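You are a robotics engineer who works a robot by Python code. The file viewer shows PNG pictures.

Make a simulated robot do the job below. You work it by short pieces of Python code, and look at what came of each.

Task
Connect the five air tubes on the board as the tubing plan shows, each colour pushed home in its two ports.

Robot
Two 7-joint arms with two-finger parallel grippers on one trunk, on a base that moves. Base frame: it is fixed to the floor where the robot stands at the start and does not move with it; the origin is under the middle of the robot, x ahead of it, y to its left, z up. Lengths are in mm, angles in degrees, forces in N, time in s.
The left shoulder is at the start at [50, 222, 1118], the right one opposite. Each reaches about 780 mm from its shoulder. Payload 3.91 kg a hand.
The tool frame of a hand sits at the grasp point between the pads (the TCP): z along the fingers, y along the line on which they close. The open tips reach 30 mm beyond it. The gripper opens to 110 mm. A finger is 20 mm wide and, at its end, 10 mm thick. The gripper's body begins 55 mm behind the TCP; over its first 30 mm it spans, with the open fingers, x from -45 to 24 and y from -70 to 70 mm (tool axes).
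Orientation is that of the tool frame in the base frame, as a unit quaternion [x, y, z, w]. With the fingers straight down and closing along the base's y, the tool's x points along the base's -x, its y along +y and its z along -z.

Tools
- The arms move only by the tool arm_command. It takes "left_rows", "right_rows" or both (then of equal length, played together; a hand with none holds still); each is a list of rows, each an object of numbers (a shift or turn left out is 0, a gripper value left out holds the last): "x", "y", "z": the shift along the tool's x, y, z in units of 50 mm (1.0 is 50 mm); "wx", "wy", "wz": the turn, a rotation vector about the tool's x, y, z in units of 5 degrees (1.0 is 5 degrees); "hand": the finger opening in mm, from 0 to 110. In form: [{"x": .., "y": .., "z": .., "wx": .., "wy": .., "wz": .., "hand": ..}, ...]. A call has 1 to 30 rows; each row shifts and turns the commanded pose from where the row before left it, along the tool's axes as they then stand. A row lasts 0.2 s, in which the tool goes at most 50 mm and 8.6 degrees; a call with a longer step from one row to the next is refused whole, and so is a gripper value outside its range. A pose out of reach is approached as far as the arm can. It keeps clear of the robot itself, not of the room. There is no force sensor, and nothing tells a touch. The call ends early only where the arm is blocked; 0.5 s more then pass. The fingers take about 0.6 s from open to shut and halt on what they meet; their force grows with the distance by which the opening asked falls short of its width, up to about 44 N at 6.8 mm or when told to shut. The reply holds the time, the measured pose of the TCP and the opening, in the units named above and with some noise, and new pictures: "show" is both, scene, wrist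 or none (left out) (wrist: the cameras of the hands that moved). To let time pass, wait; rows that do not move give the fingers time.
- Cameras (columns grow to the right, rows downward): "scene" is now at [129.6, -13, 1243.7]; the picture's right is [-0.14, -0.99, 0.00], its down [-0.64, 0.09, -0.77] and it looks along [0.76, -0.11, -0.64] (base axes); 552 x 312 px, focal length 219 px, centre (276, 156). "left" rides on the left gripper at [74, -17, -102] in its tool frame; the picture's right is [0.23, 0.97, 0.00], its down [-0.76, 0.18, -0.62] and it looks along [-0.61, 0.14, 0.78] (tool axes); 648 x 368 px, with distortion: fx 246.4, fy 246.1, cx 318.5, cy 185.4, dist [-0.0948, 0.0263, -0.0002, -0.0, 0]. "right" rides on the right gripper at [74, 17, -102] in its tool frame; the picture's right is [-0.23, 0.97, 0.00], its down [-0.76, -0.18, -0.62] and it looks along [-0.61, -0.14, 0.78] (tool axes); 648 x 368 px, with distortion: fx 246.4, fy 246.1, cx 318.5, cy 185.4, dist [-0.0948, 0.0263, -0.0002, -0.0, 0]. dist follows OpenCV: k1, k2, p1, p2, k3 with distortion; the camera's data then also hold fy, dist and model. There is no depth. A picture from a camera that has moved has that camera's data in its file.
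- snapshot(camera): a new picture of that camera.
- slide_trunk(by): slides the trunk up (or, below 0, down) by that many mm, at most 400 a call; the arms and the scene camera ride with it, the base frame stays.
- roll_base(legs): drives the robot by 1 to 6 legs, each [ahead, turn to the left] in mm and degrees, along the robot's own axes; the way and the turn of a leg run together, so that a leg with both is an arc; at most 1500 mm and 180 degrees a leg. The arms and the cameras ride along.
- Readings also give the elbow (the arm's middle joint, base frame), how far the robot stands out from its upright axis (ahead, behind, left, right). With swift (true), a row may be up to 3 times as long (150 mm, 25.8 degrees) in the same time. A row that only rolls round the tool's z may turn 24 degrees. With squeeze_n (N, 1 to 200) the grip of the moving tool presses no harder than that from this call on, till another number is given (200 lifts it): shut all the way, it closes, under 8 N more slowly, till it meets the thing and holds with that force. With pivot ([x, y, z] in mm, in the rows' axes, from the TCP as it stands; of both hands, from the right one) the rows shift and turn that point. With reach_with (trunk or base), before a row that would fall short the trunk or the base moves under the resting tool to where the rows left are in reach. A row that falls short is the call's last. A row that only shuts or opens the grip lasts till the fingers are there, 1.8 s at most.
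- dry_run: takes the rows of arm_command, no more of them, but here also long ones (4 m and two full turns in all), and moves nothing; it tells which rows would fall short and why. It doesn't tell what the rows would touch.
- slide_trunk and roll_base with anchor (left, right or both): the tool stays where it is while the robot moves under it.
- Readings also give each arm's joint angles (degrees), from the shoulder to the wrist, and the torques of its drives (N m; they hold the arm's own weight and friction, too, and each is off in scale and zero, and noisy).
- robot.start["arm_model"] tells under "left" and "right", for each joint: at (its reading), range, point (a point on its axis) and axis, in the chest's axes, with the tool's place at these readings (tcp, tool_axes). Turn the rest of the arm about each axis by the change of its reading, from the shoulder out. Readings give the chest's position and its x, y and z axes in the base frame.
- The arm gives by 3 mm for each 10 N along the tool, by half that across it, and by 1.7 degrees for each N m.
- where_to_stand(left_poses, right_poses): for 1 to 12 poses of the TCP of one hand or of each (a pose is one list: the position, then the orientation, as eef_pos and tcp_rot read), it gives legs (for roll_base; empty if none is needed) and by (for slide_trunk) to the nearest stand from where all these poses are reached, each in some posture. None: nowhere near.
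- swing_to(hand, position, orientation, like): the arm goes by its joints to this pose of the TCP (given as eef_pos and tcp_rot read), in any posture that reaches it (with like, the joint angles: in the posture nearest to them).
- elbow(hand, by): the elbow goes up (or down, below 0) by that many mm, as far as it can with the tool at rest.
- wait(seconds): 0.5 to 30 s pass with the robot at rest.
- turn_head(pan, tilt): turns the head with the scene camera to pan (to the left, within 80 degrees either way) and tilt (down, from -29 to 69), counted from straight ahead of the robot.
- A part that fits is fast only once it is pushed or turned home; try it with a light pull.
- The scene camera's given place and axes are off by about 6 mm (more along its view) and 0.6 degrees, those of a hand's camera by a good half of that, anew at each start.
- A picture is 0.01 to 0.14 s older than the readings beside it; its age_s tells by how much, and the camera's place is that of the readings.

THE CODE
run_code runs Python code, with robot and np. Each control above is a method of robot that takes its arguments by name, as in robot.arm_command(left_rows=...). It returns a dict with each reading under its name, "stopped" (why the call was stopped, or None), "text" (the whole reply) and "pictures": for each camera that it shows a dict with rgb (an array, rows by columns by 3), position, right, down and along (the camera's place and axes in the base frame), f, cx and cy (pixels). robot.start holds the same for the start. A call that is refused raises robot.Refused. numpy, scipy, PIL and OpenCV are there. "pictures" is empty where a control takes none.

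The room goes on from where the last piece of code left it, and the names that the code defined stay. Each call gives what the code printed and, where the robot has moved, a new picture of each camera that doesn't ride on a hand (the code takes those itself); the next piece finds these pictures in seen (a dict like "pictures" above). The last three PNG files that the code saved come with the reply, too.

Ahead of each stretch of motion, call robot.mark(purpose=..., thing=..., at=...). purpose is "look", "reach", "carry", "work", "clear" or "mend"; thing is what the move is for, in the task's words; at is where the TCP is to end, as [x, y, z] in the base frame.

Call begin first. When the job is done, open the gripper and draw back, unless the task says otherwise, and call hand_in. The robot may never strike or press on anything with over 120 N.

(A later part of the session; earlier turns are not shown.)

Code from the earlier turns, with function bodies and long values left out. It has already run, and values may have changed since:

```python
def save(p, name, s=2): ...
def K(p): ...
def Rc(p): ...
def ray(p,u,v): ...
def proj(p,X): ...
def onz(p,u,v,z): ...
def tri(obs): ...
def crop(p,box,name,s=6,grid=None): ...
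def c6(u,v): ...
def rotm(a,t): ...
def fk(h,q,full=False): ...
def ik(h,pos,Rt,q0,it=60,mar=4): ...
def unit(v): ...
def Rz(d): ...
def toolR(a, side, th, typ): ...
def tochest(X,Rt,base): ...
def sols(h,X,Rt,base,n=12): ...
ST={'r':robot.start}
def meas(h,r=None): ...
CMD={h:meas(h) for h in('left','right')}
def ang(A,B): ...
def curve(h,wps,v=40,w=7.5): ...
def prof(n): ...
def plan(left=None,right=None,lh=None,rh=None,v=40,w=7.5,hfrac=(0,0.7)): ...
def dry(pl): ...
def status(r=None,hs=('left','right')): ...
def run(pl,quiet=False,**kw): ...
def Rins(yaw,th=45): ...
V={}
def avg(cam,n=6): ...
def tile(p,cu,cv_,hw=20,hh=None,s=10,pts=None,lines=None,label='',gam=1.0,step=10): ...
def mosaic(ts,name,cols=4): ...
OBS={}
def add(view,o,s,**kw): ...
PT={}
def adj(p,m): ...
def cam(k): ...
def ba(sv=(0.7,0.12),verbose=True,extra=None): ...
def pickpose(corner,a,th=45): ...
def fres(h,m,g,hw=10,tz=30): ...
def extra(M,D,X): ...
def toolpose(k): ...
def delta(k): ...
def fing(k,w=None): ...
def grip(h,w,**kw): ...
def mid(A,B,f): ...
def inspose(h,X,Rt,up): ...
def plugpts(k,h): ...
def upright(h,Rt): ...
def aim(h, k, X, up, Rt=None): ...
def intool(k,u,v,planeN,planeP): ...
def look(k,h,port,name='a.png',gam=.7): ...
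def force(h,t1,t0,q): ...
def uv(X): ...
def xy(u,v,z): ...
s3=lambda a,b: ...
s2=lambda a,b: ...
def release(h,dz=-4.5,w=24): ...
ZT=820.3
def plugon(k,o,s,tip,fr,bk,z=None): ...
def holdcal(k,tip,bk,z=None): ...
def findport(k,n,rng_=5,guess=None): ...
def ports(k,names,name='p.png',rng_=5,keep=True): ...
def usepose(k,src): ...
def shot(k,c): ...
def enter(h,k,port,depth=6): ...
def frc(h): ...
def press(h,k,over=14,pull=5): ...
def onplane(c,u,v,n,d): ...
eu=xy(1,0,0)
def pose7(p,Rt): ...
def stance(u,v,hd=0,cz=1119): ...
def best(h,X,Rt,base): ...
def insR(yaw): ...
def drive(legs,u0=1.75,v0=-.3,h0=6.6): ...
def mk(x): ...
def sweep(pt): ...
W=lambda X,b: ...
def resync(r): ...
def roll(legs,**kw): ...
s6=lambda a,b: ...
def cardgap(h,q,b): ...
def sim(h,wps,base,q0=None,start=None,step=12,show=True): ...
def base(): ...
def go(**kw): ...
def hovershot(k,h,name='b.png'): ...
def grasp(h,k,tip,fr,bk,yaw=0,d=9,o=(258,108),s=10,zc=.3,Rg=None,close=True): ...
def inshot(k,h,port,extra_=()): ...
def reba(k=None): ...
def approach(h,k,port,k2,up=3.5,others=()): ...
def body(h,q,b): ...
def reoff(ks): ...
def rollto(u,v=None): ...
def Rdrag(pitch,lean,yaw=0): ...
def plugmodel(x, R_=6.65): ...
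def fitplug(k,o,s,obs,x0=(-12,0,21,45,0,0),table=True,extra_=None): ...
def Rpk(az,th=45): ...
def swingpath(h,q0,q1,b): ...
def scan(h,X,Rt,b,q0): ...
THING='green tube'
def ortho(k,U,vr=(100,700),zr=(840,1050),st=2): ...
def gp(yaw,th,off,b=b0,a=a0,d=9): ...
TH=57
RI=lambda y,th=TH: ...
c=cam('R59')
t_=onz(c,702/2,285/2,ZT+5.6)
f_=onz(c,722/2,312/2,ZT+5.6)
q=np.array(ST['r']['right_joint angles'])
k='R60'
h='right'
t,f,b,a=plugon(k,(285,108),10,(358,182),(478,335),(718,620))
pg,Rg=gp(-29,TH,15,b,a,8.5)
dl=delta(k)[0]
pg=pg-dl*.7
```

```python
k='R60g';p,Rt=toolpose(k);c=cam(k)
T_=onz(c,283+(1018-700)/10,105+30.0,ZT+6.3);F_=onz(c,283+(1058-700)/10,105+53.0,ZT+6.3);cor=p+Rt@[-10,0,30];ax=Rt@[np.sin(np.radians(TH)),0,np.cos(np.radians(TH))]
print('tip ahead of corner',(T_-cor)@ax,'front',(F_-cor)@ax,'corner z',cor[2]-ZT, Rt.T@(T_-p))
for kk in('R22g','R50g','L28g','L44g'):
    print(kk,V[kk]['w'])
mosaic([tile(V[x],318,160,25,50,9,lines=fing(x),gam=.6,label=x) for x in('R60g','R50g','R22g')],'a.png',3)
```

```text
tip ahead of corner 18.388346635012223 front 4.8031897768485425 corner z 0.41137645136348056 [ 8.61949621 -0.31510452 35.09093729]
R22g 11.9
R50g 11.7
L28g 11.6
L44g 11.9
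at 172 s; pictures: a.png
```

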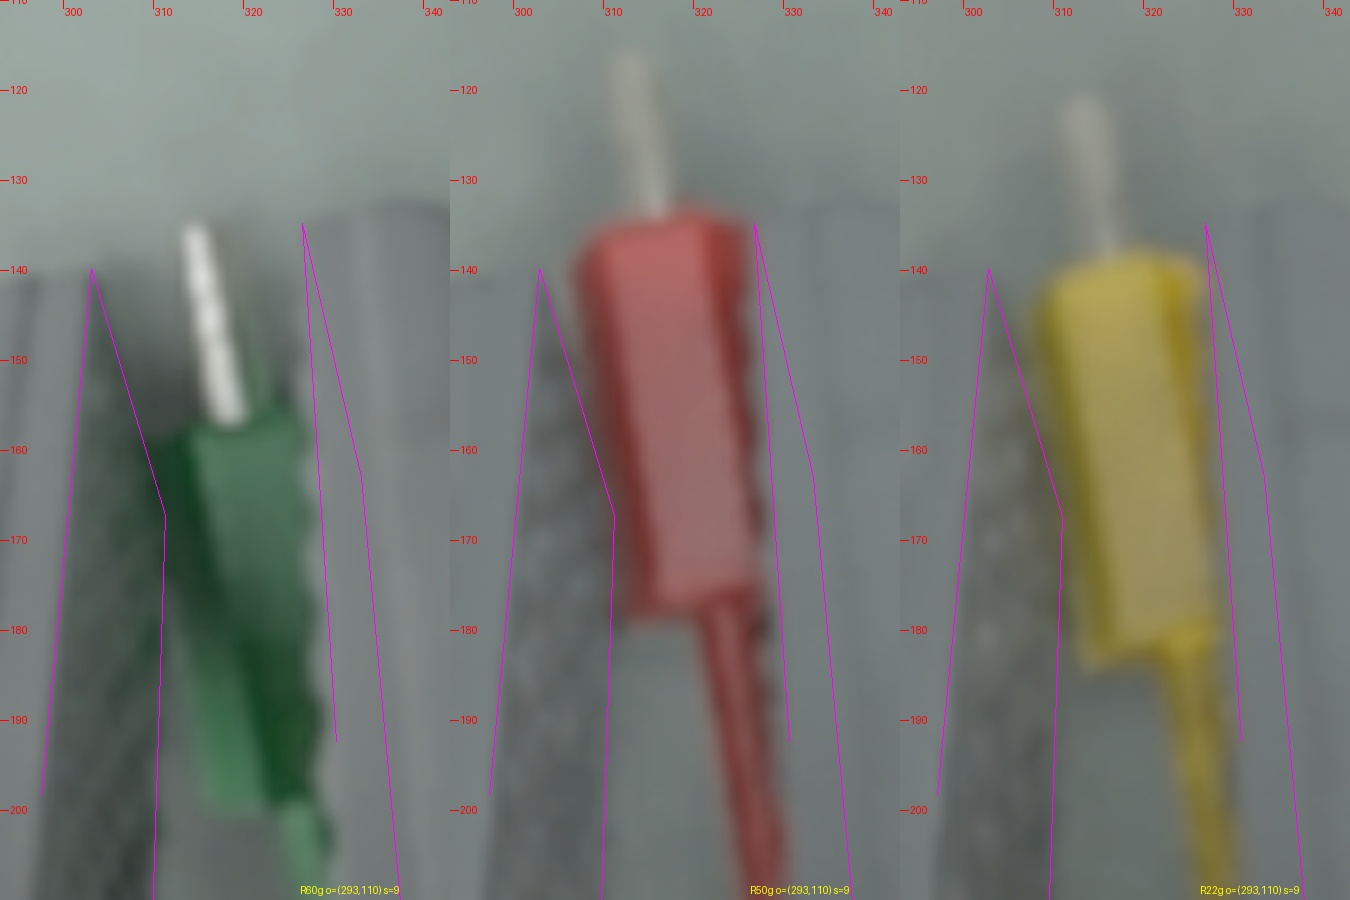

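```python
for u_,v_,az in((875,470,75),(865,470,65),(860,480,70),(850,490,70),(870,450,70)):
    a_=Rz(az)@eu;p1,R1=pickpose(xy(u_,v_,ZT+.5),a_,TH);p2,R2=pickpose(xy(u_,v_,ZT+.3)-11*a_,a_,45)
    print(u_,v_,az);sim('right',[(CMD['right'][0]+xy(-12,25,14),Rg),(p1+[0,0,12],R1),(p1,R1),(p2,R2)],base())
```

```text
875 470 75
right [940. 299. 865.] [90, 1, -124, 35, -37, 45, -46] worst 0.0 elb [ 641.   90. 1107.] card 30
right [873. 462. 863.] [82, -19, -103, 21, -60, 54, -45] worst 0.5 elb [ 615.  196. 1074.] card 50
right [873. 462. 851.] [78, -19, -90, 20, -75, 55, -44] worst 1.5 elb [ 612.  196. 1060.] card 144
right [868. 446. 849.] [74, -4, -88, 43, -75, 43, -43] worst 0.1 elb [ 627.  121. 1035.] card 80
865 470 65
right [940. 299. 865.] [90, 1, -124, 35, -37, 45, -46] worst 0.0 elb [ 641.   90. 1107.] card 30
right [862. 463. 863.] [93, -16, -130, 40, -40, 37, -27] worst 0.2 elb [ 625.  178. 1121.] card 50
right [862. 463. 851.] [92, -17, -130, 39, -40, 37, -27] worst 0.0 elb [ 624.  180. 1112.] card 145
right [854. 447. 849.] [93, -6, -128, 57, -41, 17, -29] worst 0.1 elb [ 638.  126. 1118.] card 108
860 480 70
right [940. 299. 865.] [90, 1, -124, 35, -37, 45, -46] worst 0.0 elb [ 641.   90. 1107.] card 30
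right [857. 473. 863.] [91, -18, -127, 36, -39, 41, -34] worst 0.0 elb [ 622.  186. 1110.] card 51
right [857. 473. 851.] [89, -18, -127, 34, -39, 41, -35] worst 0.0 elb [ 621.  189. 1100.] card 148
right [851. 456. 849.] [89, -6, -123, 53, -40, 23, -39] worst 0.1 elb [ 637.  128. 1103.] card 105
850 490 70
right [940. 299. 865.] [90, 1, -124, 35, -37, 45, -46] worst 0.0 elb [ 641.   90. 1107.] card 30
right [847. 483. 863.] [92, -18, -128, 38, -39, 39, -31] worst 0.0 elb [ 621.  189. 1114.] card 51
right [847. 483. 851.] [90, -19, -128, 36, -40, 39, -32] worst 0.0 elb [ 620.  192. 1105.] card 153
right [841. 466. 849.] [90, -7, -124, 55, -41, 21, -36] worst 0.1 elb [ 636.  134. 1108.] card 110
870 450 70
right [940. 299. 865.] [90, 1, -124, 35, -37, 45, -46] worst 0.0 elb [ 641.   90. 1107.] card 30
right [867. 443. 863.] [92, -12, -126, 40, -39, 40, -36] worst 0.2 elb [ 630.  161. 1116.] card 49
right [867. 443. 851.] [90, -13, -126, 39, -39, 40, -37] worst 0.0 elb [ 630.  163. 1107.] card 130
right [861. 426. 849.] [89, -1, -121, 55, -39, 24, -42] worst 0.1 elb [ 640.  104. 1103.] card 84
at 172 s; pictures: none, as the robot has not moved
```

```python
a_=Rz(72)@eu;p1,R1=pickpose(xy(860,478,ZT+.8),a_,TH)
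robot.mark(purpose='carry',thing=THING,at=p1.tolist())
go(right=[(CMD['right'][0]+xy(-12,25,14),Rg),(p1+xy(12,-25,12),R1),(p1,R1)],v=28)
shot('R61','right');shot('S61','scene');save(V['S61'],'a.png',3);tile(V['R61'],318,160,40,50,9,lines=fing('R61'),gam=.7).save('b.png');print(delta('R61'))
```

```text
10 rows: every row is in reach
right [904.9 370.4 852.5] err [-1.   1.6  0.8] rot [ 0.09  0.1  -0.24] w 11.5 q [88, -17, -123, 34, -43, 43, -37] elb [642, 112, 1098]
t 174.4 chest [325.4, 266.6, 1118.9] base [330.1, 266.9, -6.7] stopped None
(array([-0.42612189,  0.77767212,  0.55358469]), array([ 0.06581598,  0.08005419, -0.11718382]))
at 174 s; pictures: scene, a.png, b.png
```

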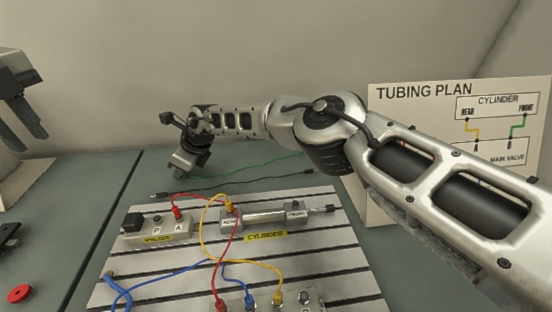

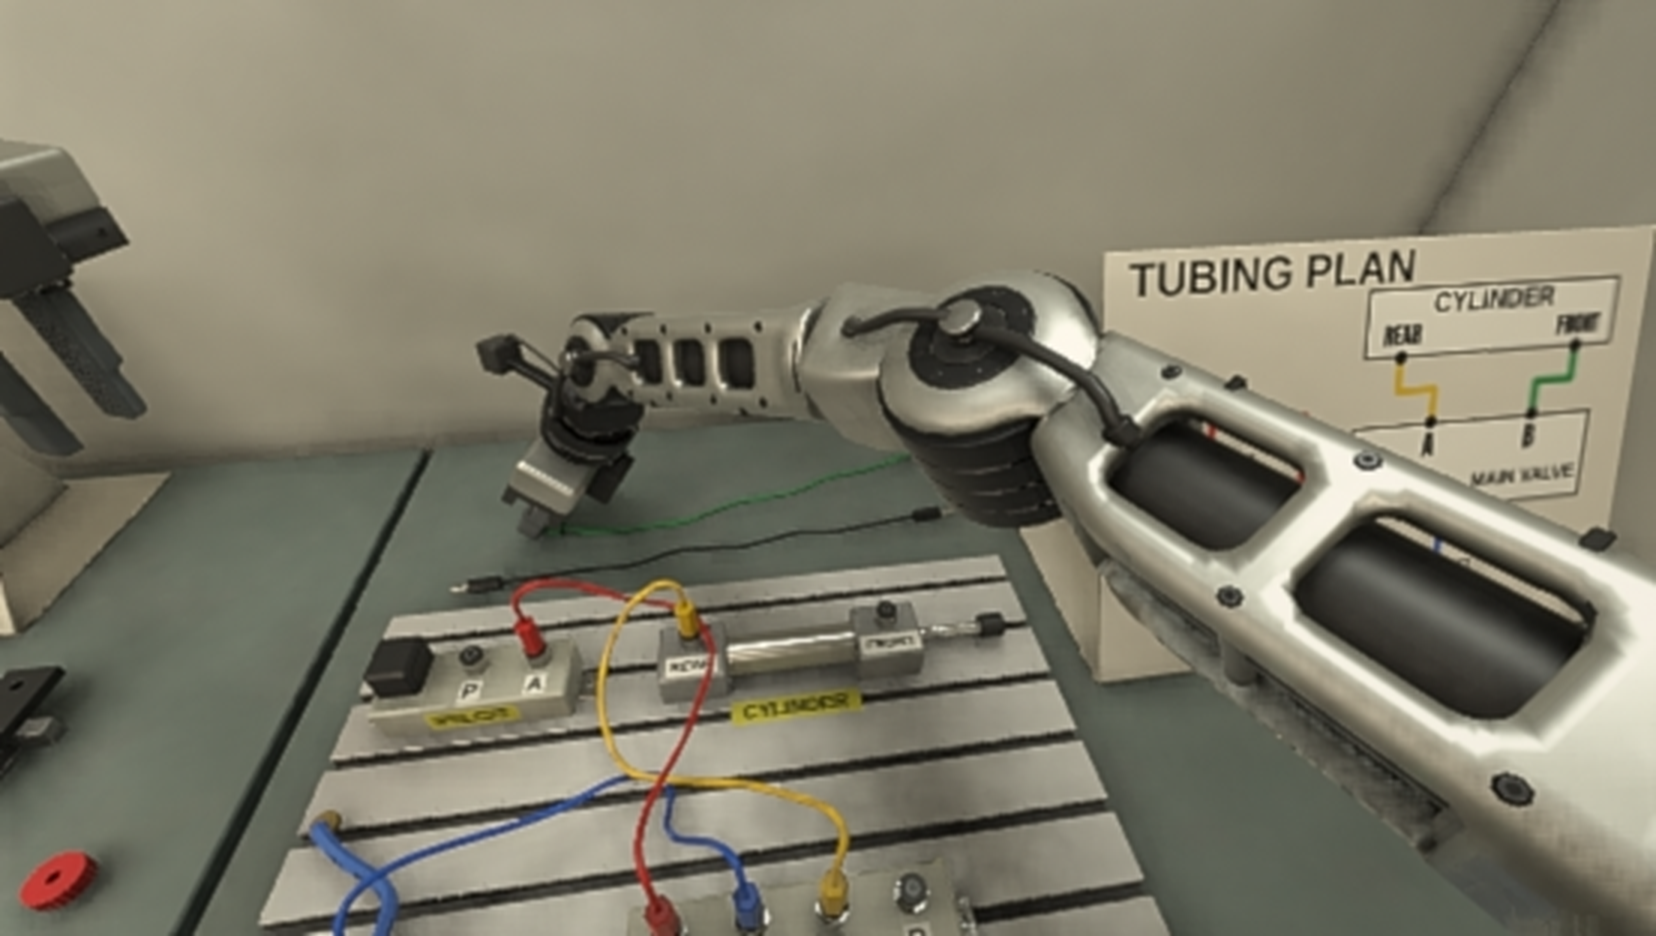

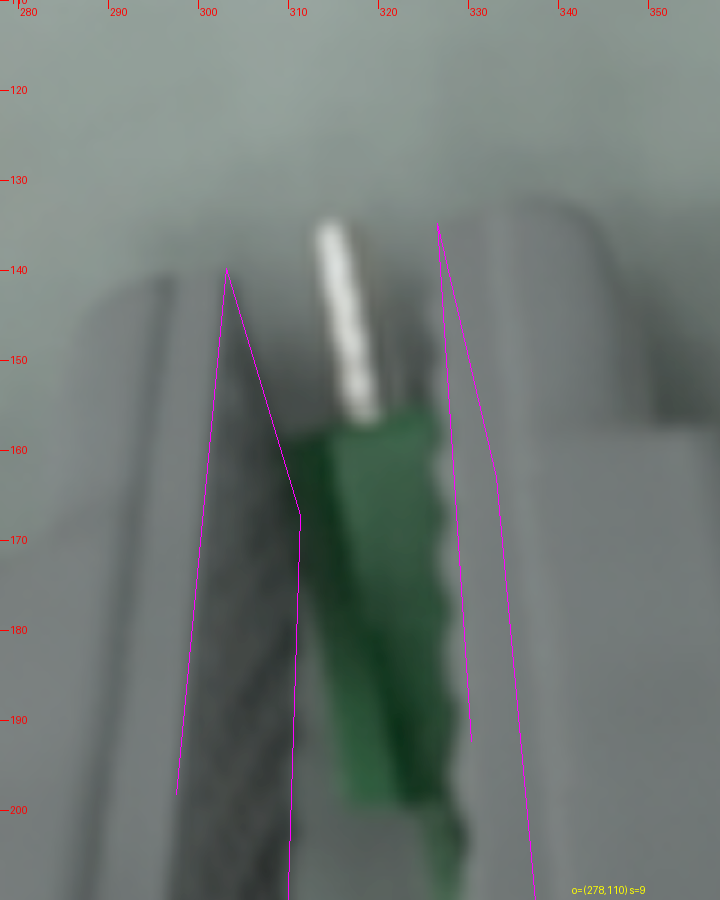

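```python
p2,R2=pickpose(xy(860,478,ZT+.6)-11.5*a_,a_,45);p2=p2-delta('R61')[0]*.7
robot.mark(purpose='mend',thing=THING,at=p2.tolist())
grip('right',25)
go(right=[(p2,R2)],v=14,w=6)
shot('R62','right');tile(V['R62'],318,150,40,48,10,lines=fing('R62'),gam=.7).save('b.png');print(delta('R62'))
```

```text
right [905.1 370.4 852.6] err [-0.8  1.6  0.9] rot [0.14 0.1  0.04] w 24.3 q [88, -17, -122, 33, -43, 43, -37] elb [640, 112, 1096]
t 175.0 chest [325.3, 266.5, 1118.9] base [330.1, 266.9, -6.7] stopped None
4 rows: every row is in reach
right [899.1 352.9 849.2] err [0.2 0.8 0.4] rot [ 0.17  0.27 -0.02] w 24.3 q [87, -4, -118, 52, -44, 26, -41] elb [648, 51, 1093]
t 176.3 chest [325.3, 266.6, 1118.9] base [330.1, 267.0, -6.7] stopped None
(array([0.21543498, 0.2883016 , 0.29312394]), array([ 0.0912141 ,  0.12648076, -0.01868406]))
at 176 s; pictures: scene, b.png
```

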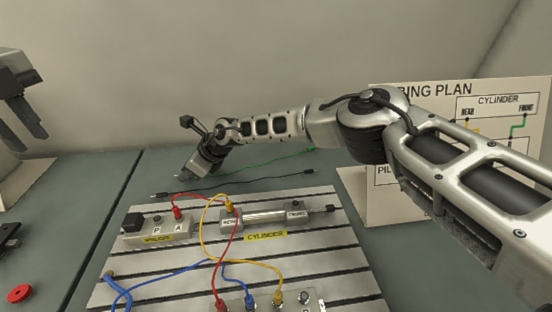

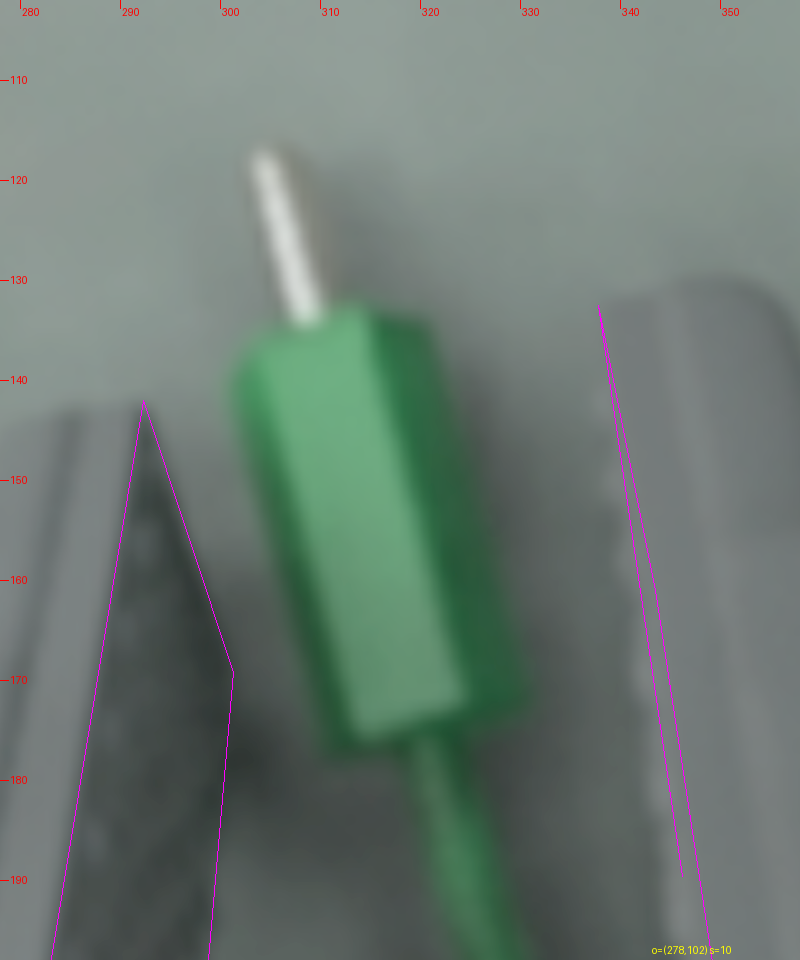

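```python
grip('right',0);shot('R62g','right');shot('S62','scene')
tile(V['R62g'],318,150,35,45,10,lines=fing('R62g'),gam=.8).save('b.png');tile(V['S62'],300,160,40,25,14,gam=.7).save('a.png')
```

```text
right [899.  352.7 849.1] err [0.1 0.6 0.3] rot [ 0.17  0.27 -0.02] w 11.7 q [87, -4, -118, 52, -44, 26, -41] elb [648, 51, 1093]
t 176.8 chest [325.4, 266.5, 1118.8] base [330.1, 266.9, -6.7] stopped None
at 177 s; pictures: scene, b.png, a.png
```

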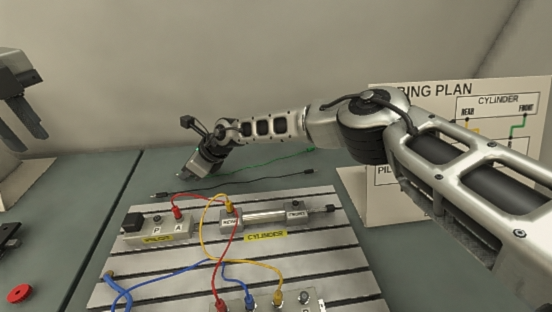

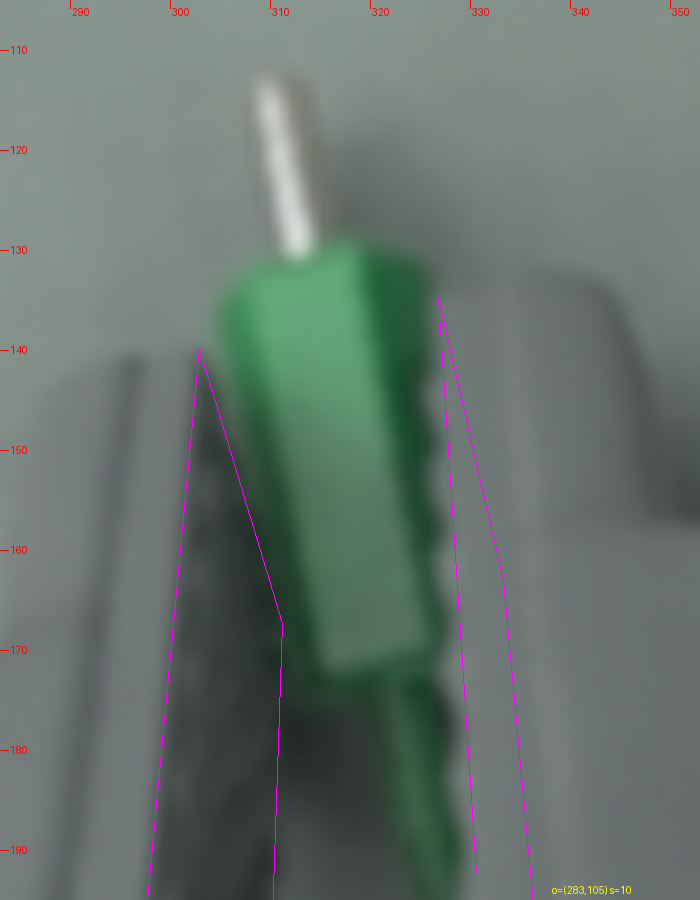

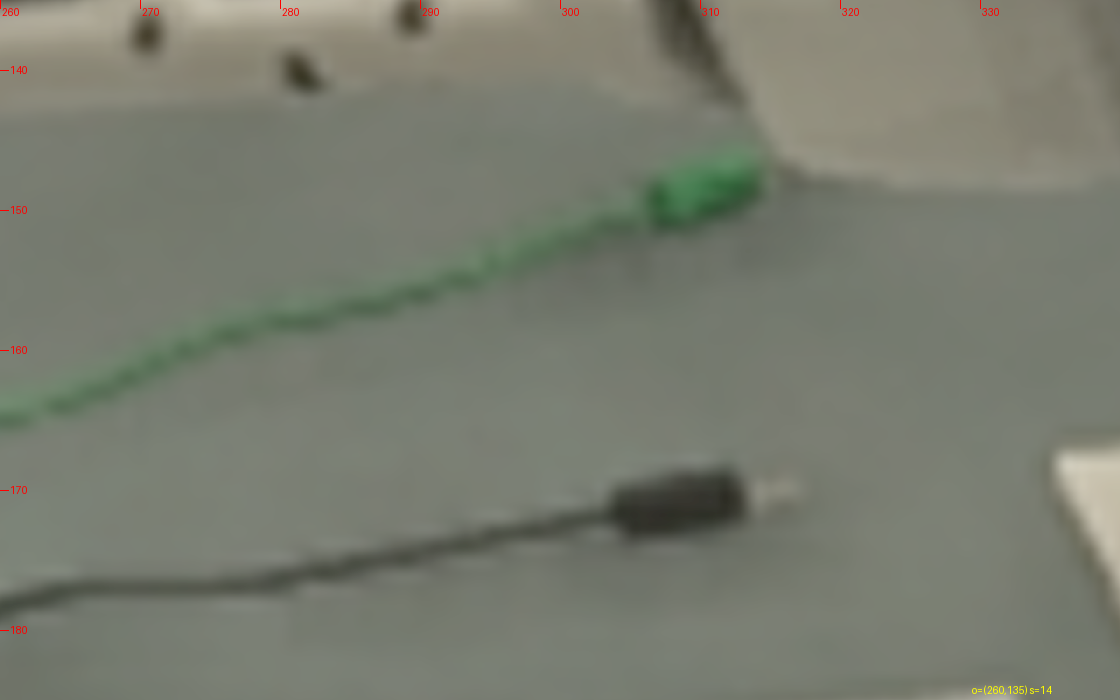

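```python
holdcal('R62g',(311.0,112.8),(323.0,173.6))
c=cam('S62');print('green R back',uv(onz(c,306.3,149.6,ZT+5.6)).round(),'front',uv(onz(c,314,147.6,ZT+5.6)).round(),'black R back',uv(onz(c,303.7,171.7,ZT+5.6)).round())
h='right';Rg=CMD[h][1]
for ub in(293,240):
  for y in(35,50):
    Ri=upright(h,insR(y));ph=inspose(h,PT['FRONT'],Ri,26);print('base',ub,'yaw',y)
    w1=(xy(830,450,930),Rg);w2=(xy(770,440,1030),mid(Rg,insR(-30),.6));w3=(xy(730,330,1040),insR(y-35))
    q,_=sim(h,[w1,w2,w3],base())
    s_=xy(ub-293,0,0)
    sim(h,[(ph,Ri),(ph-[0,0,50],Ri)],stance(ub,304,0,1118),q0=q,start=(w3[0]+s_,w3[1]))
```

```text
TIP [16.72 -0.89 49.5 ] back [-10.49   0.16  22.25] len 38.5 [ 0.706 -0.027  0.707]
green R back [922. 117. 826.] front [929.  90. 826.] black R back [828. 148. 826.]
base 293 yaw 35
right [830. 450. 930.] [102, -1, -121, 67, -43, 24, -29] worst 0.1 elb [ 636.  101. 1169.] card 99
right [ 770.  440. 1030.] [124, -19, -120, 61, -59, 69, -48] worst 0.1 elb [ 576.  193. 1266.] card 131
right [ 730.  330. 1040.] [146, -5, -127, 112, -94, 51, -66] worst 0.0 elb [ 519.  119. 1356.] card 216
right [667. 191. 953.] [131, 45, -143, 140, -141, 33, -94] worst 11.9 elb [ 517. -122. 1250.] card 66
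right [667. 191. 903.] [117, 46, -142, 140, -160, 41, -85] worst 11.6 elb [ 541. -125. 1201.] card 55
base 293 yaw 50
right [830. 450. 930.] [102, -1, -121, 67, -43, 24, -29] worst 0.1 elb [ 636.  101. 1169.] card 99
right [ 770.  440. 1030.] [124, -19, -120, 61, -59, 69, -48] worst 0.1 elb [ 576.  193. 1266.] card 131
right [ 730.  330. 1040.] [145, 2, -129, 117, -104, 42, -73] worst 0.0 elb [ 524.   84. 1355.] card 205
right [671. 187. 953.] [130, 55, -143, 138, -127, 24, -126] worst 0.1 elb [ 492. -154. 1223.] card 56
right [671. 187. 903.] [114, 57, -137, 136, -143, 26, -120] worst 0.1 elb [ 509. -159. 1176.] card 43
base 240 yaw 35
right [830. 450. 930.] [102, -1, -121, 67, -43, 24, -29] worst 0.1 elb [ 636.  101. 1169.] card 99
right [ 770.  440. 1030.] [124, -19, -120, 61, -59, 69, -48] worst 0.1 elb [ 576.  193. 1266.] card 131
right [ 730.  330. 1040.] [146, -5, -127, 112, -94, 51, -66] worst 0.0 elb [ 519.  119. 1356.] card 216
right [667. 191. 953.] [130, 42, -143, 133, -142, 30, -93] worst 0.1 elb [ 475. -110. 1252.] card 76
right [667. 191. 903.] [117, 44, -140, 130, -154, 34, -90] worst 0.0 elb [ 496. -116. 1205.] card 57
base 240 yaw 50
right [830. 450. 930.] [102, -1, -121, 67, -43, 24, -29] worst 0.1 elb [ 636.  101. 1169.] card 99
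right [ 770.  440. 1030.] [124, -19, -120, 61, -59, 69, -48] worst 0.1 elb [ 576.  193. 1266.] card 131
right [ 730.  330. 1040.] [145, 2, -129, 117, -104, 42, -73] worst 0.0 elb [ 524.   84. 1355.] card 205
right [671. 187. 953.] [129, 48, -143, 127, -113, 17, -138] worst 0.1 elb [ 462. -132. 1236.] card 56
right [671. 187. 903.] [114, 51, -136, 124, -130, 20, -131] worst 0.1 elb [ 477. -141. 1184.] card 43
at 177 s; pictures: none, as the robot has not moved
```

```python
Ri=upright(h,insR(50));ph=inspose(h,PT['FRONT'],Ri,26)
robot.mark(purpose='carry',thing=THING,at=ph.tolist())
w1=(xy(830,450,930),Rg);w2=(xy(775,430,1025),mid(Rg,insR(-30),.6));w3=(xy(730,320,1035),insR(15));w4=(ph+xy(4,15,45),Ri)
sim(h,[w1,w2,w3,w4,(ph,Ri)],base())
go(right=[w1,w2,w3,w4,(ph,Ri)],v=36,w=7.5)
print('card',cardgap(h,np.array(ST['r']['right_joint angles']),base()))
shot('S63','scene');inshot('R63',h,'FRONT');save(V['S63'],'p.png',3)
```

```text
right [830. 450. 930.] [102, -1, -121, 67, -43, 24, -29] worst 0.1 elb [ 636.  101. 1169.] card 99
right [ 775.  430. 1025.] [127, -19, -125, 63, -54, 66, -50] worst 0.0 elb [ 571.  192. 1274.] card 130
right [ 730.  320. 1035.] [150, -1, -134, 119, -105, 34, -68] worst 0.0 elb [ 504.  100. 1369.] card 195
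right [675. 202. 998.] [140, 48, -143, 137, -112, 22, -129] worst 0.1 elb [ 486. -135. 1268.] card 79
right [671. 187. 953.] [130, 54, -142, 138, -127, 24, -126] worst 0.1 elb [ 494. -155. 1223.] card 56
30 rows: every row is in reach
right [687.8 108.8 954.2] err [-0.5  0.3  0.8] rot [ 0.1   0.41 -0.02] w 11.7 q [122, 60, -132, 138, -120, 30, -136] elb [465, -225, 1192]
t 183.3 chest [325.7, 267.1, 1116.9] base [330.1, 266.9, -6.7] stopped None
card 54.97877509548102
FRONT [302.2  77.7] score 18.3 d [-0.2  2.2]
at 183 s; pictures: scene, a.png, b.png, p.png
```

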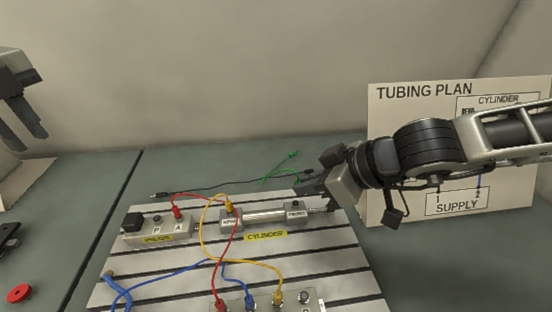

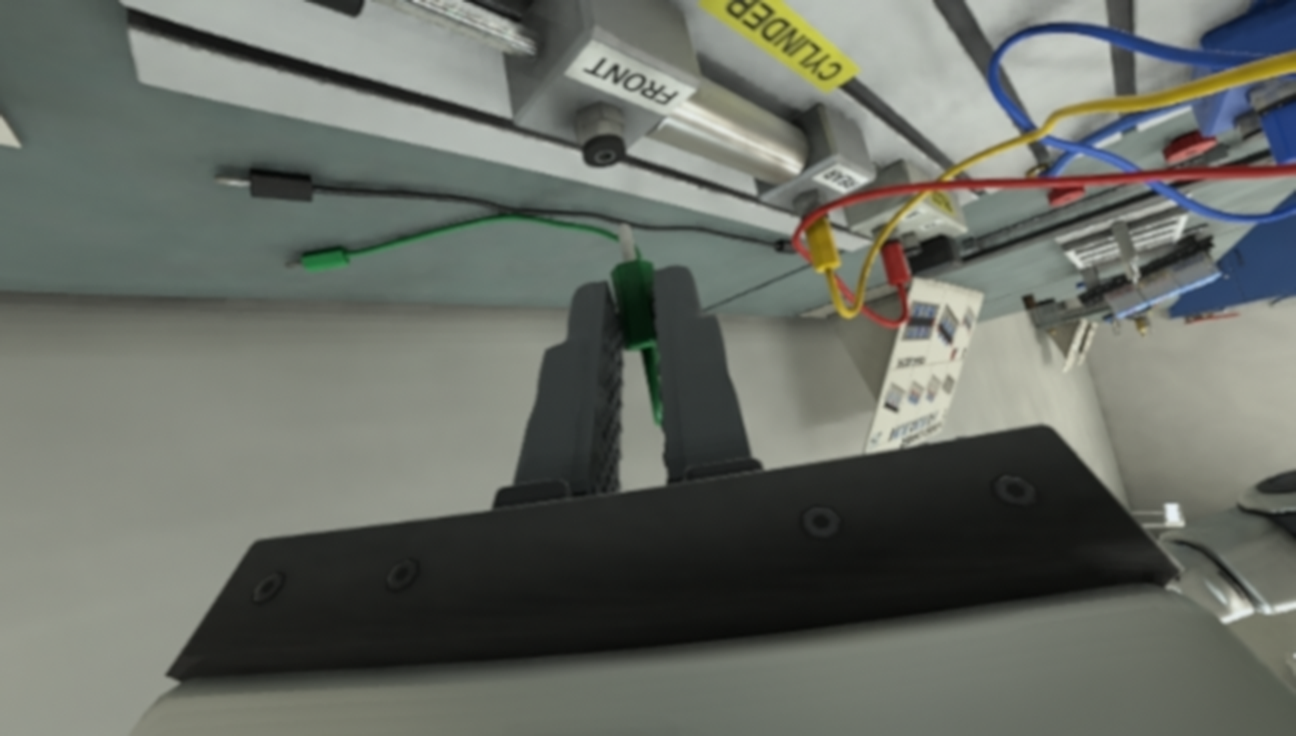

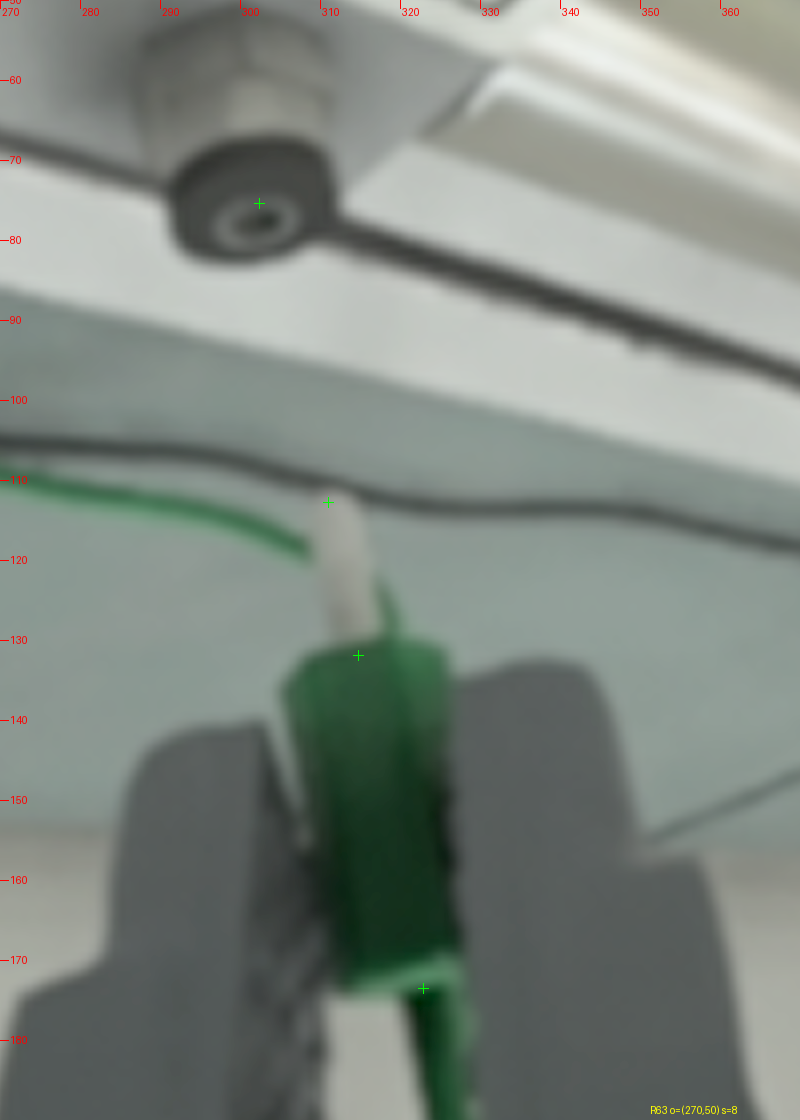

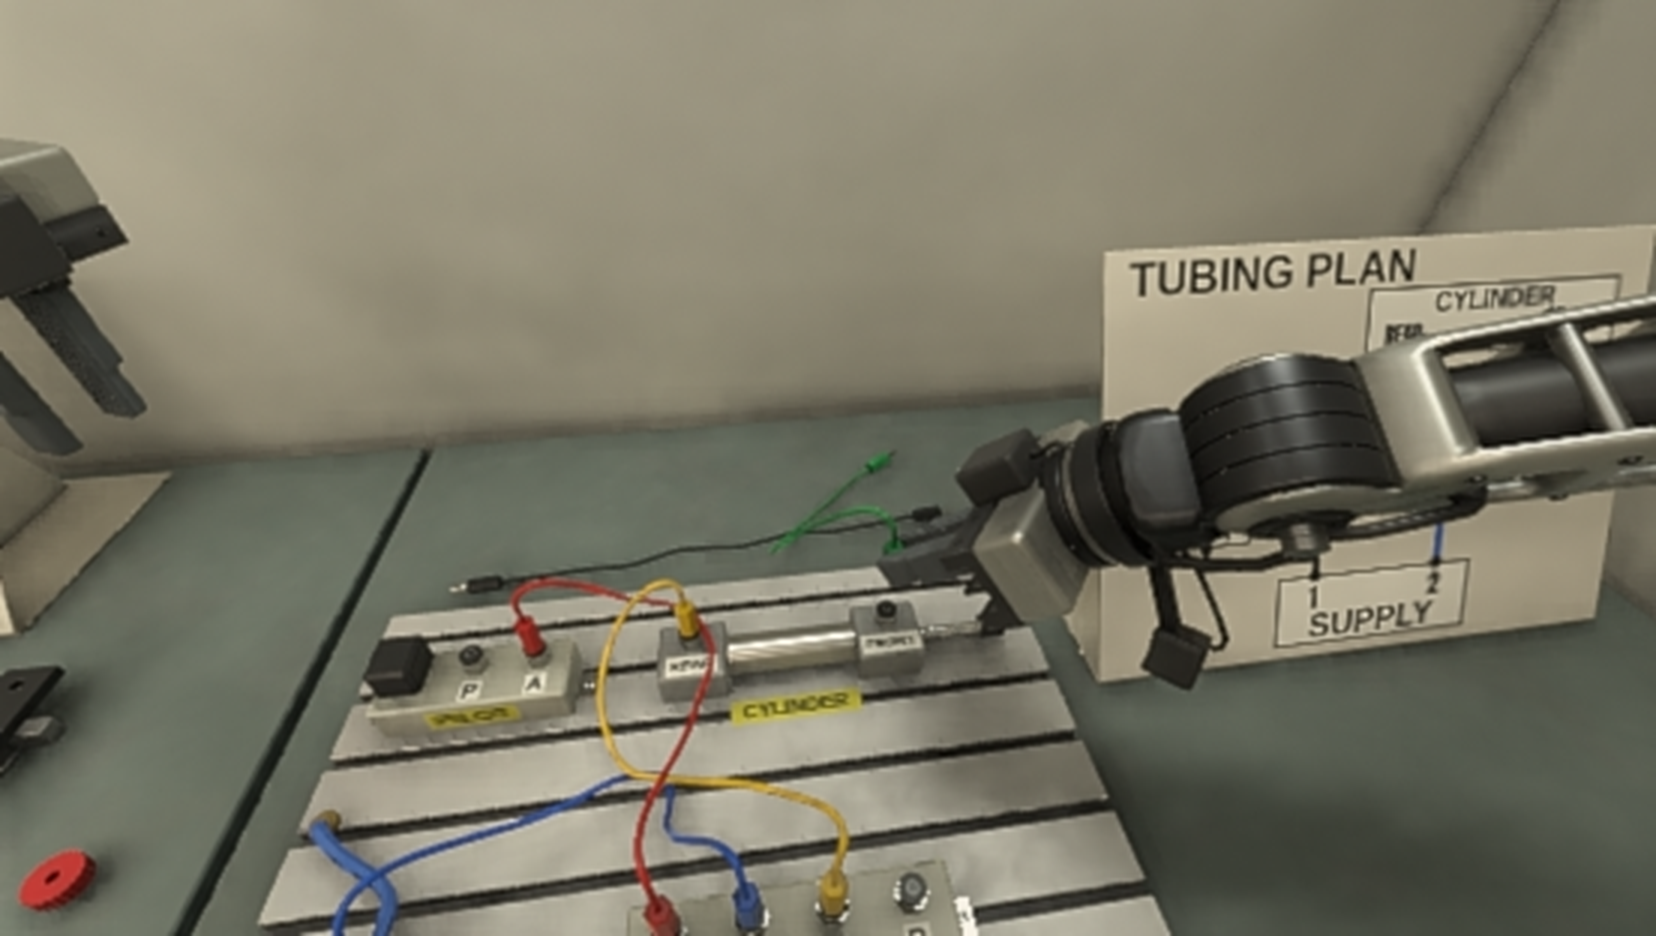

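```python
holdcal('R62g',(311.9,112.6),(323.0,173.6))
OBS[('R63','FRONT')]=(302.2,77.7);V['R63']['sv']=(1.0,.25);reba('R63');print(uv(PT['FRONT']).round(1))
approach(h,'R63','FRONT','R64')
print('card',cardgap(h,np.array(ST['r']['right_joint angles']),base()))
```

```text
TIP [16.72 -0.32 49.5 ] back [-10.49   0.16  22.25] len 38.5 [ 0.707 -0.012  0.708]
R63 [ 0.09 -0.71 -0.3   0.14  0.01  0.01]
[685.9 204.9 880.6]
3 rows: every row is in reach
right [689.9 108.  932.8] err [ 0.7 -0.3  1.1] rot [0.31 0.17 0.17] w 11.7 q [110, 62, -126, 138, -128, 32, -135] elb [468, -230, 1157]
t 184.3 chest [325.6, 267.2, 1116.9] base [330.1, 266.9, -6.7] stopped None
tip - port [ 1.4 -0.1  4.8] torques [8.16, 0.38, 4.17, 0.97, -0.3, -0.66, -0.06]
FRONT [311.9 105.8] score 9.8 d [0.  1.3]
R64 [-0.   -0.47 -0.15  0.04 -0.    0.  ]
tip-port [ 1.04 -0.16  4.1 ]
card 47.85181195974633
at 184 s; pictures: scene, b.png, p.png
```

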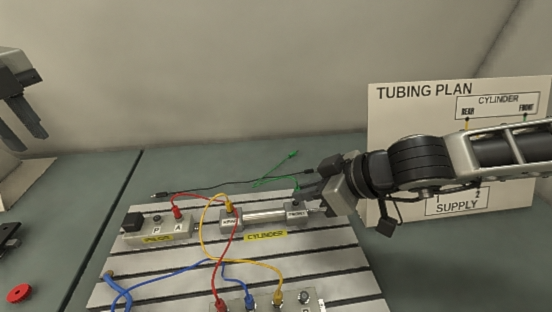

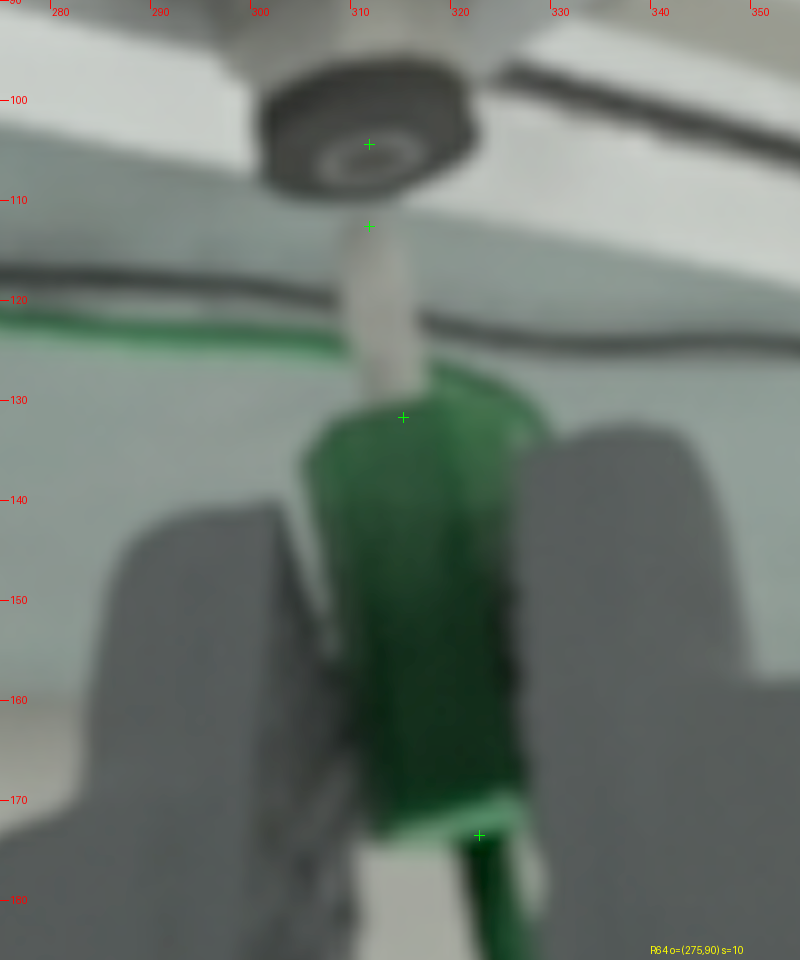

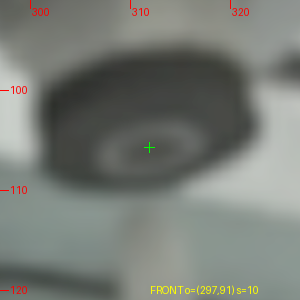

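```python
enter(h,'R64','FRONT');look('R65',h,'FRONT','b.png');print(frc(h))
```

```text
tip-port [ 1.04 -0.16  4.1 ]
right [687.5 108.5 924.5] err [-0.7  0.   2.9] rot [ 0.48 -0.15  0.06] w 11.7 q [108, 62, -125, 138, -131, 32, -134] elb [471, -231, 1151]
t 185.5 chest [325.5, 267.3, 1116.9] base [330.1, 266.9, -6.7] stopped None
tip - port [-0.1  0.2 -4.4] torques [6.22, 0.67, 2.59, 0.39, -0.15, -0.04, -0.06]
[-0.5  0.8  5. ]
at 186 s; pictures: scene, b.png
```

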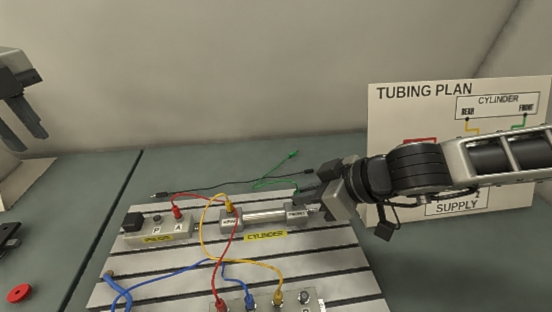

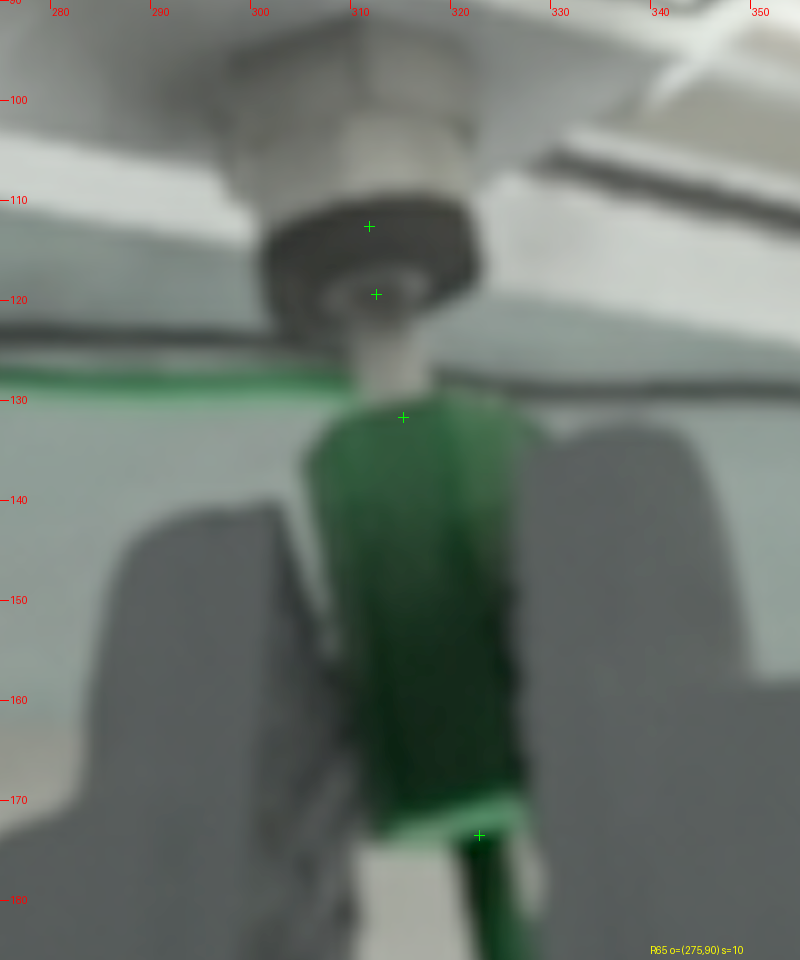

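```python
press(h,'R66',over=11.5,pull=5);print('card',cardgap(h,np.array(ST['r']['right_joint angles']),base()))
```

```text
right [687.9 106.9 914.5] err [-0.3 -1.6 12.4] rot [ 0.99 -1.55  0.15] w 11.6 q [100, 64, -121, 137, -136, 32, -134] elb [466, -231, 1135]
t 187.0 chest [325.0, 267.5, 1117.7] base [326.2, 265.7, -6.5] stopped None
press force [ 3.5  0.7 21.7]
right [689.4 108.4 915.9] err [ 1.2 -0.1 -2.7] rot [0.29 0.32 0.05] w 11.6 q [103, 63, -121, 137, -132, 34, -136] elb [468, -230, 1142]
t 188.0 chest [326.8, 268.5, 1117.3] base [326.2, 265.8, -6.5] stopped None
pull force [ 2.7  3.5 -7.1]
card 45.48603022246169
at 188 s; pictures: scene, a.png
```

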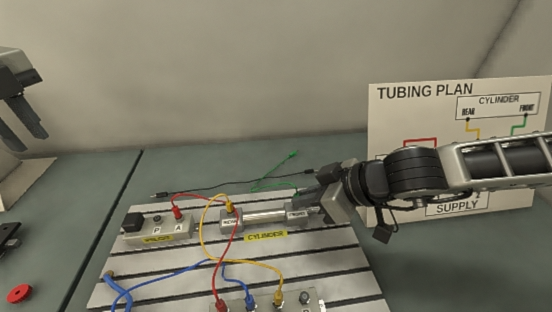

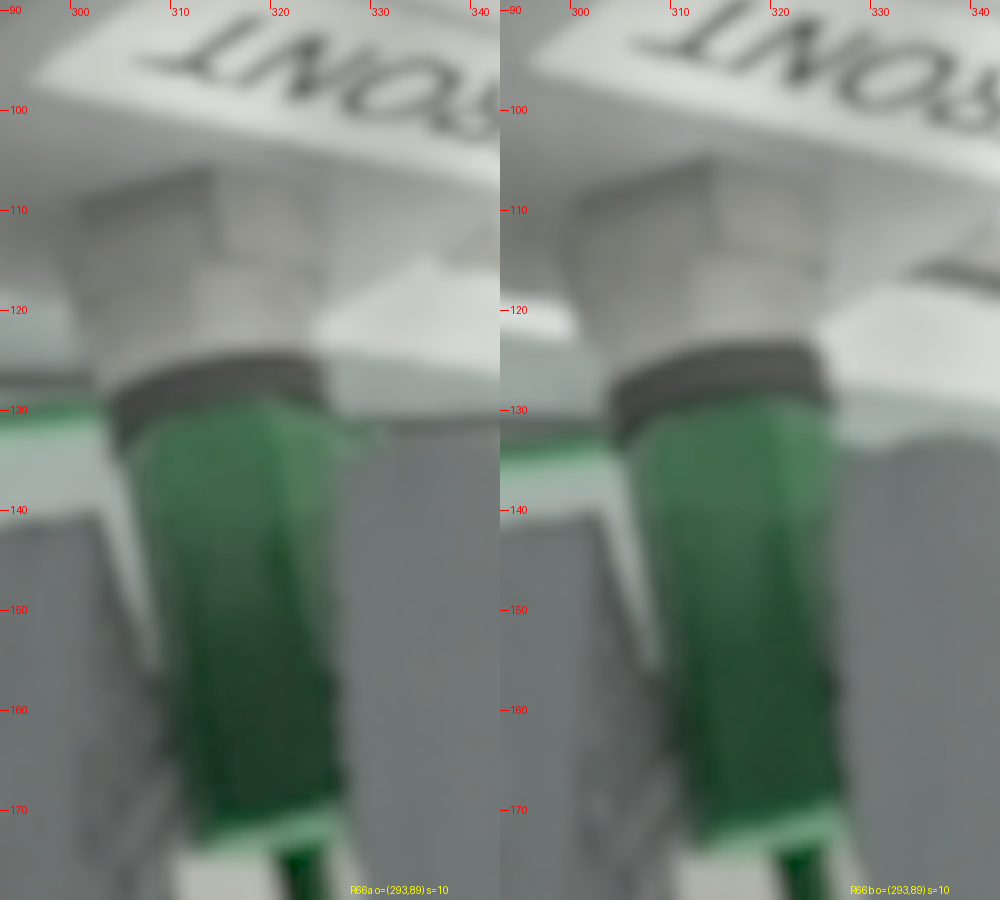

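```python
shot('S66','scene');shot('L66','left')
c=cam('R66b')
mosaic([tile(V['S66'],285,165,40,25,10,gam=.7,label='S66'),tile(V['R66b'],175,140,40,25,10,gam=.7,label='R66b')],'a.png',2)
save(V['R66b'],'b.png')
```

```text
at 188 s; pictures: a.png, b.png
```

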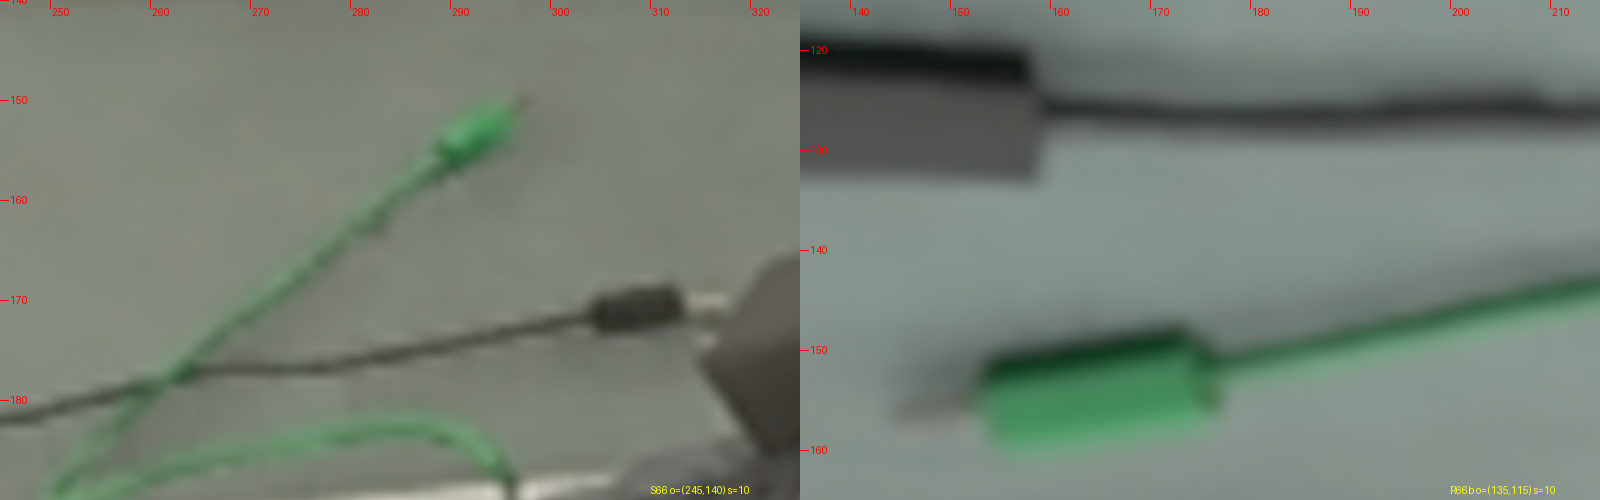

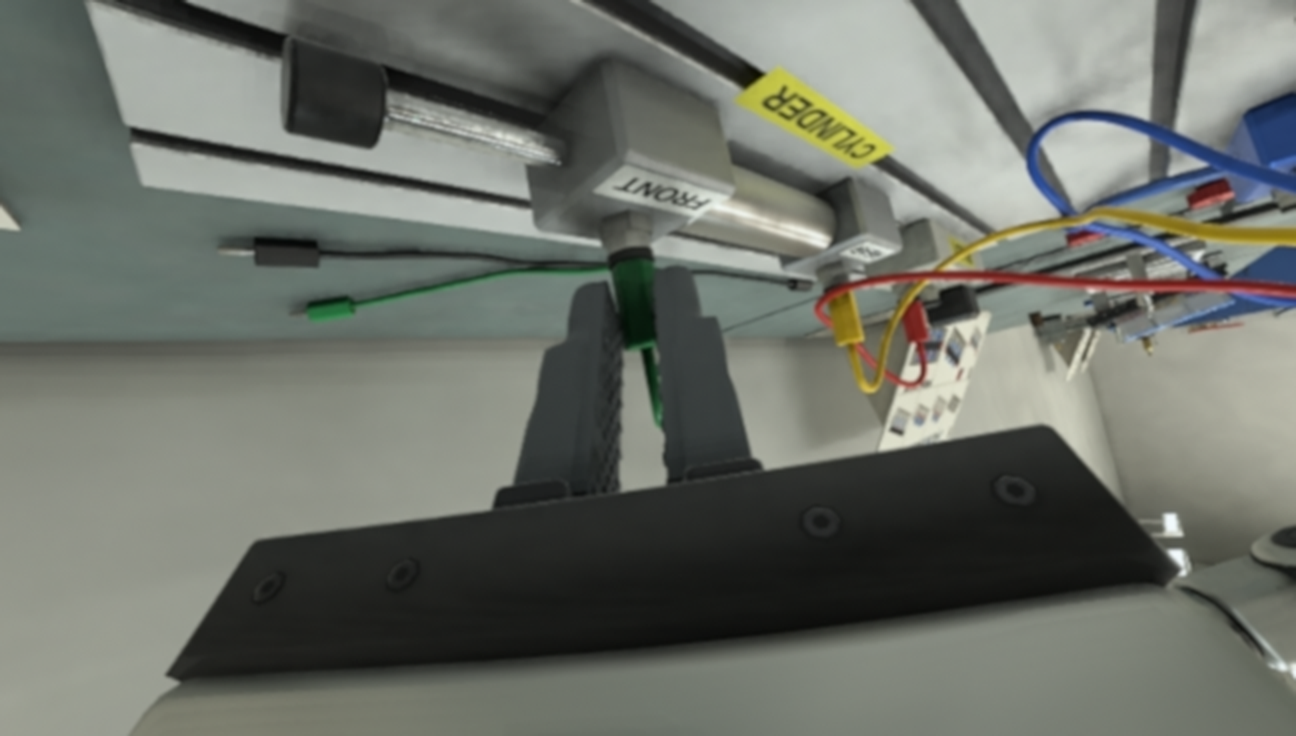

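```python
c=cam('S66');bS=onz(c,289.6,155.6,ZT+5.6);tS=onz(c,298,149.8,ZT+5.6);print(uv(bS).round(1),uv(tS).round(1))
c=cam('R66b');bR=onz(c,175.2,152.2,ZT+5.6);tR=onz(c,144,156.5,ZT+5.6);print(uv(bR).round(1),uv(tR).round(1))
for nm,a1,a2 in(('back',(289.6,155.6),(175.2,152.2)),('tip',(298,149.8),(144,156.5))):
    try: print(nm,tri([(cam('S66'),*a1),(cam('R66b'),*a2)]))
    except Exception as e: print(e)
print(uv(CMD['left'][0]),ST['r']['left_joint angles'],CMD['left'][1].round(2))
```

```text
[900.6 174.5 825.9] [924.7 143.4 825.9]
[906.5 173.2 825.9] [926.4 141.2 825.9]
back (array([915.5,  68.6, 826.5]), [array([ 0.3, -0.4]), array([ 1. , -0.8])])
tip (array([936.9,  34.6, 825.1]), [array([ 0.3, -0.2]), array([ 0.7, -0.5])])
[ 747.25938666  640.19087232 1060.        ] [101.2, 58.5, -80.1, 91.2, 94.6, -109.8, -76.5] [[ 0.45  0.89  0.02]
 [ 0.89 -0.45  0.03]
 [ 0.03 -0.   -1.  ]]
at 188 s; pictures: none, as the robot has not moved
```

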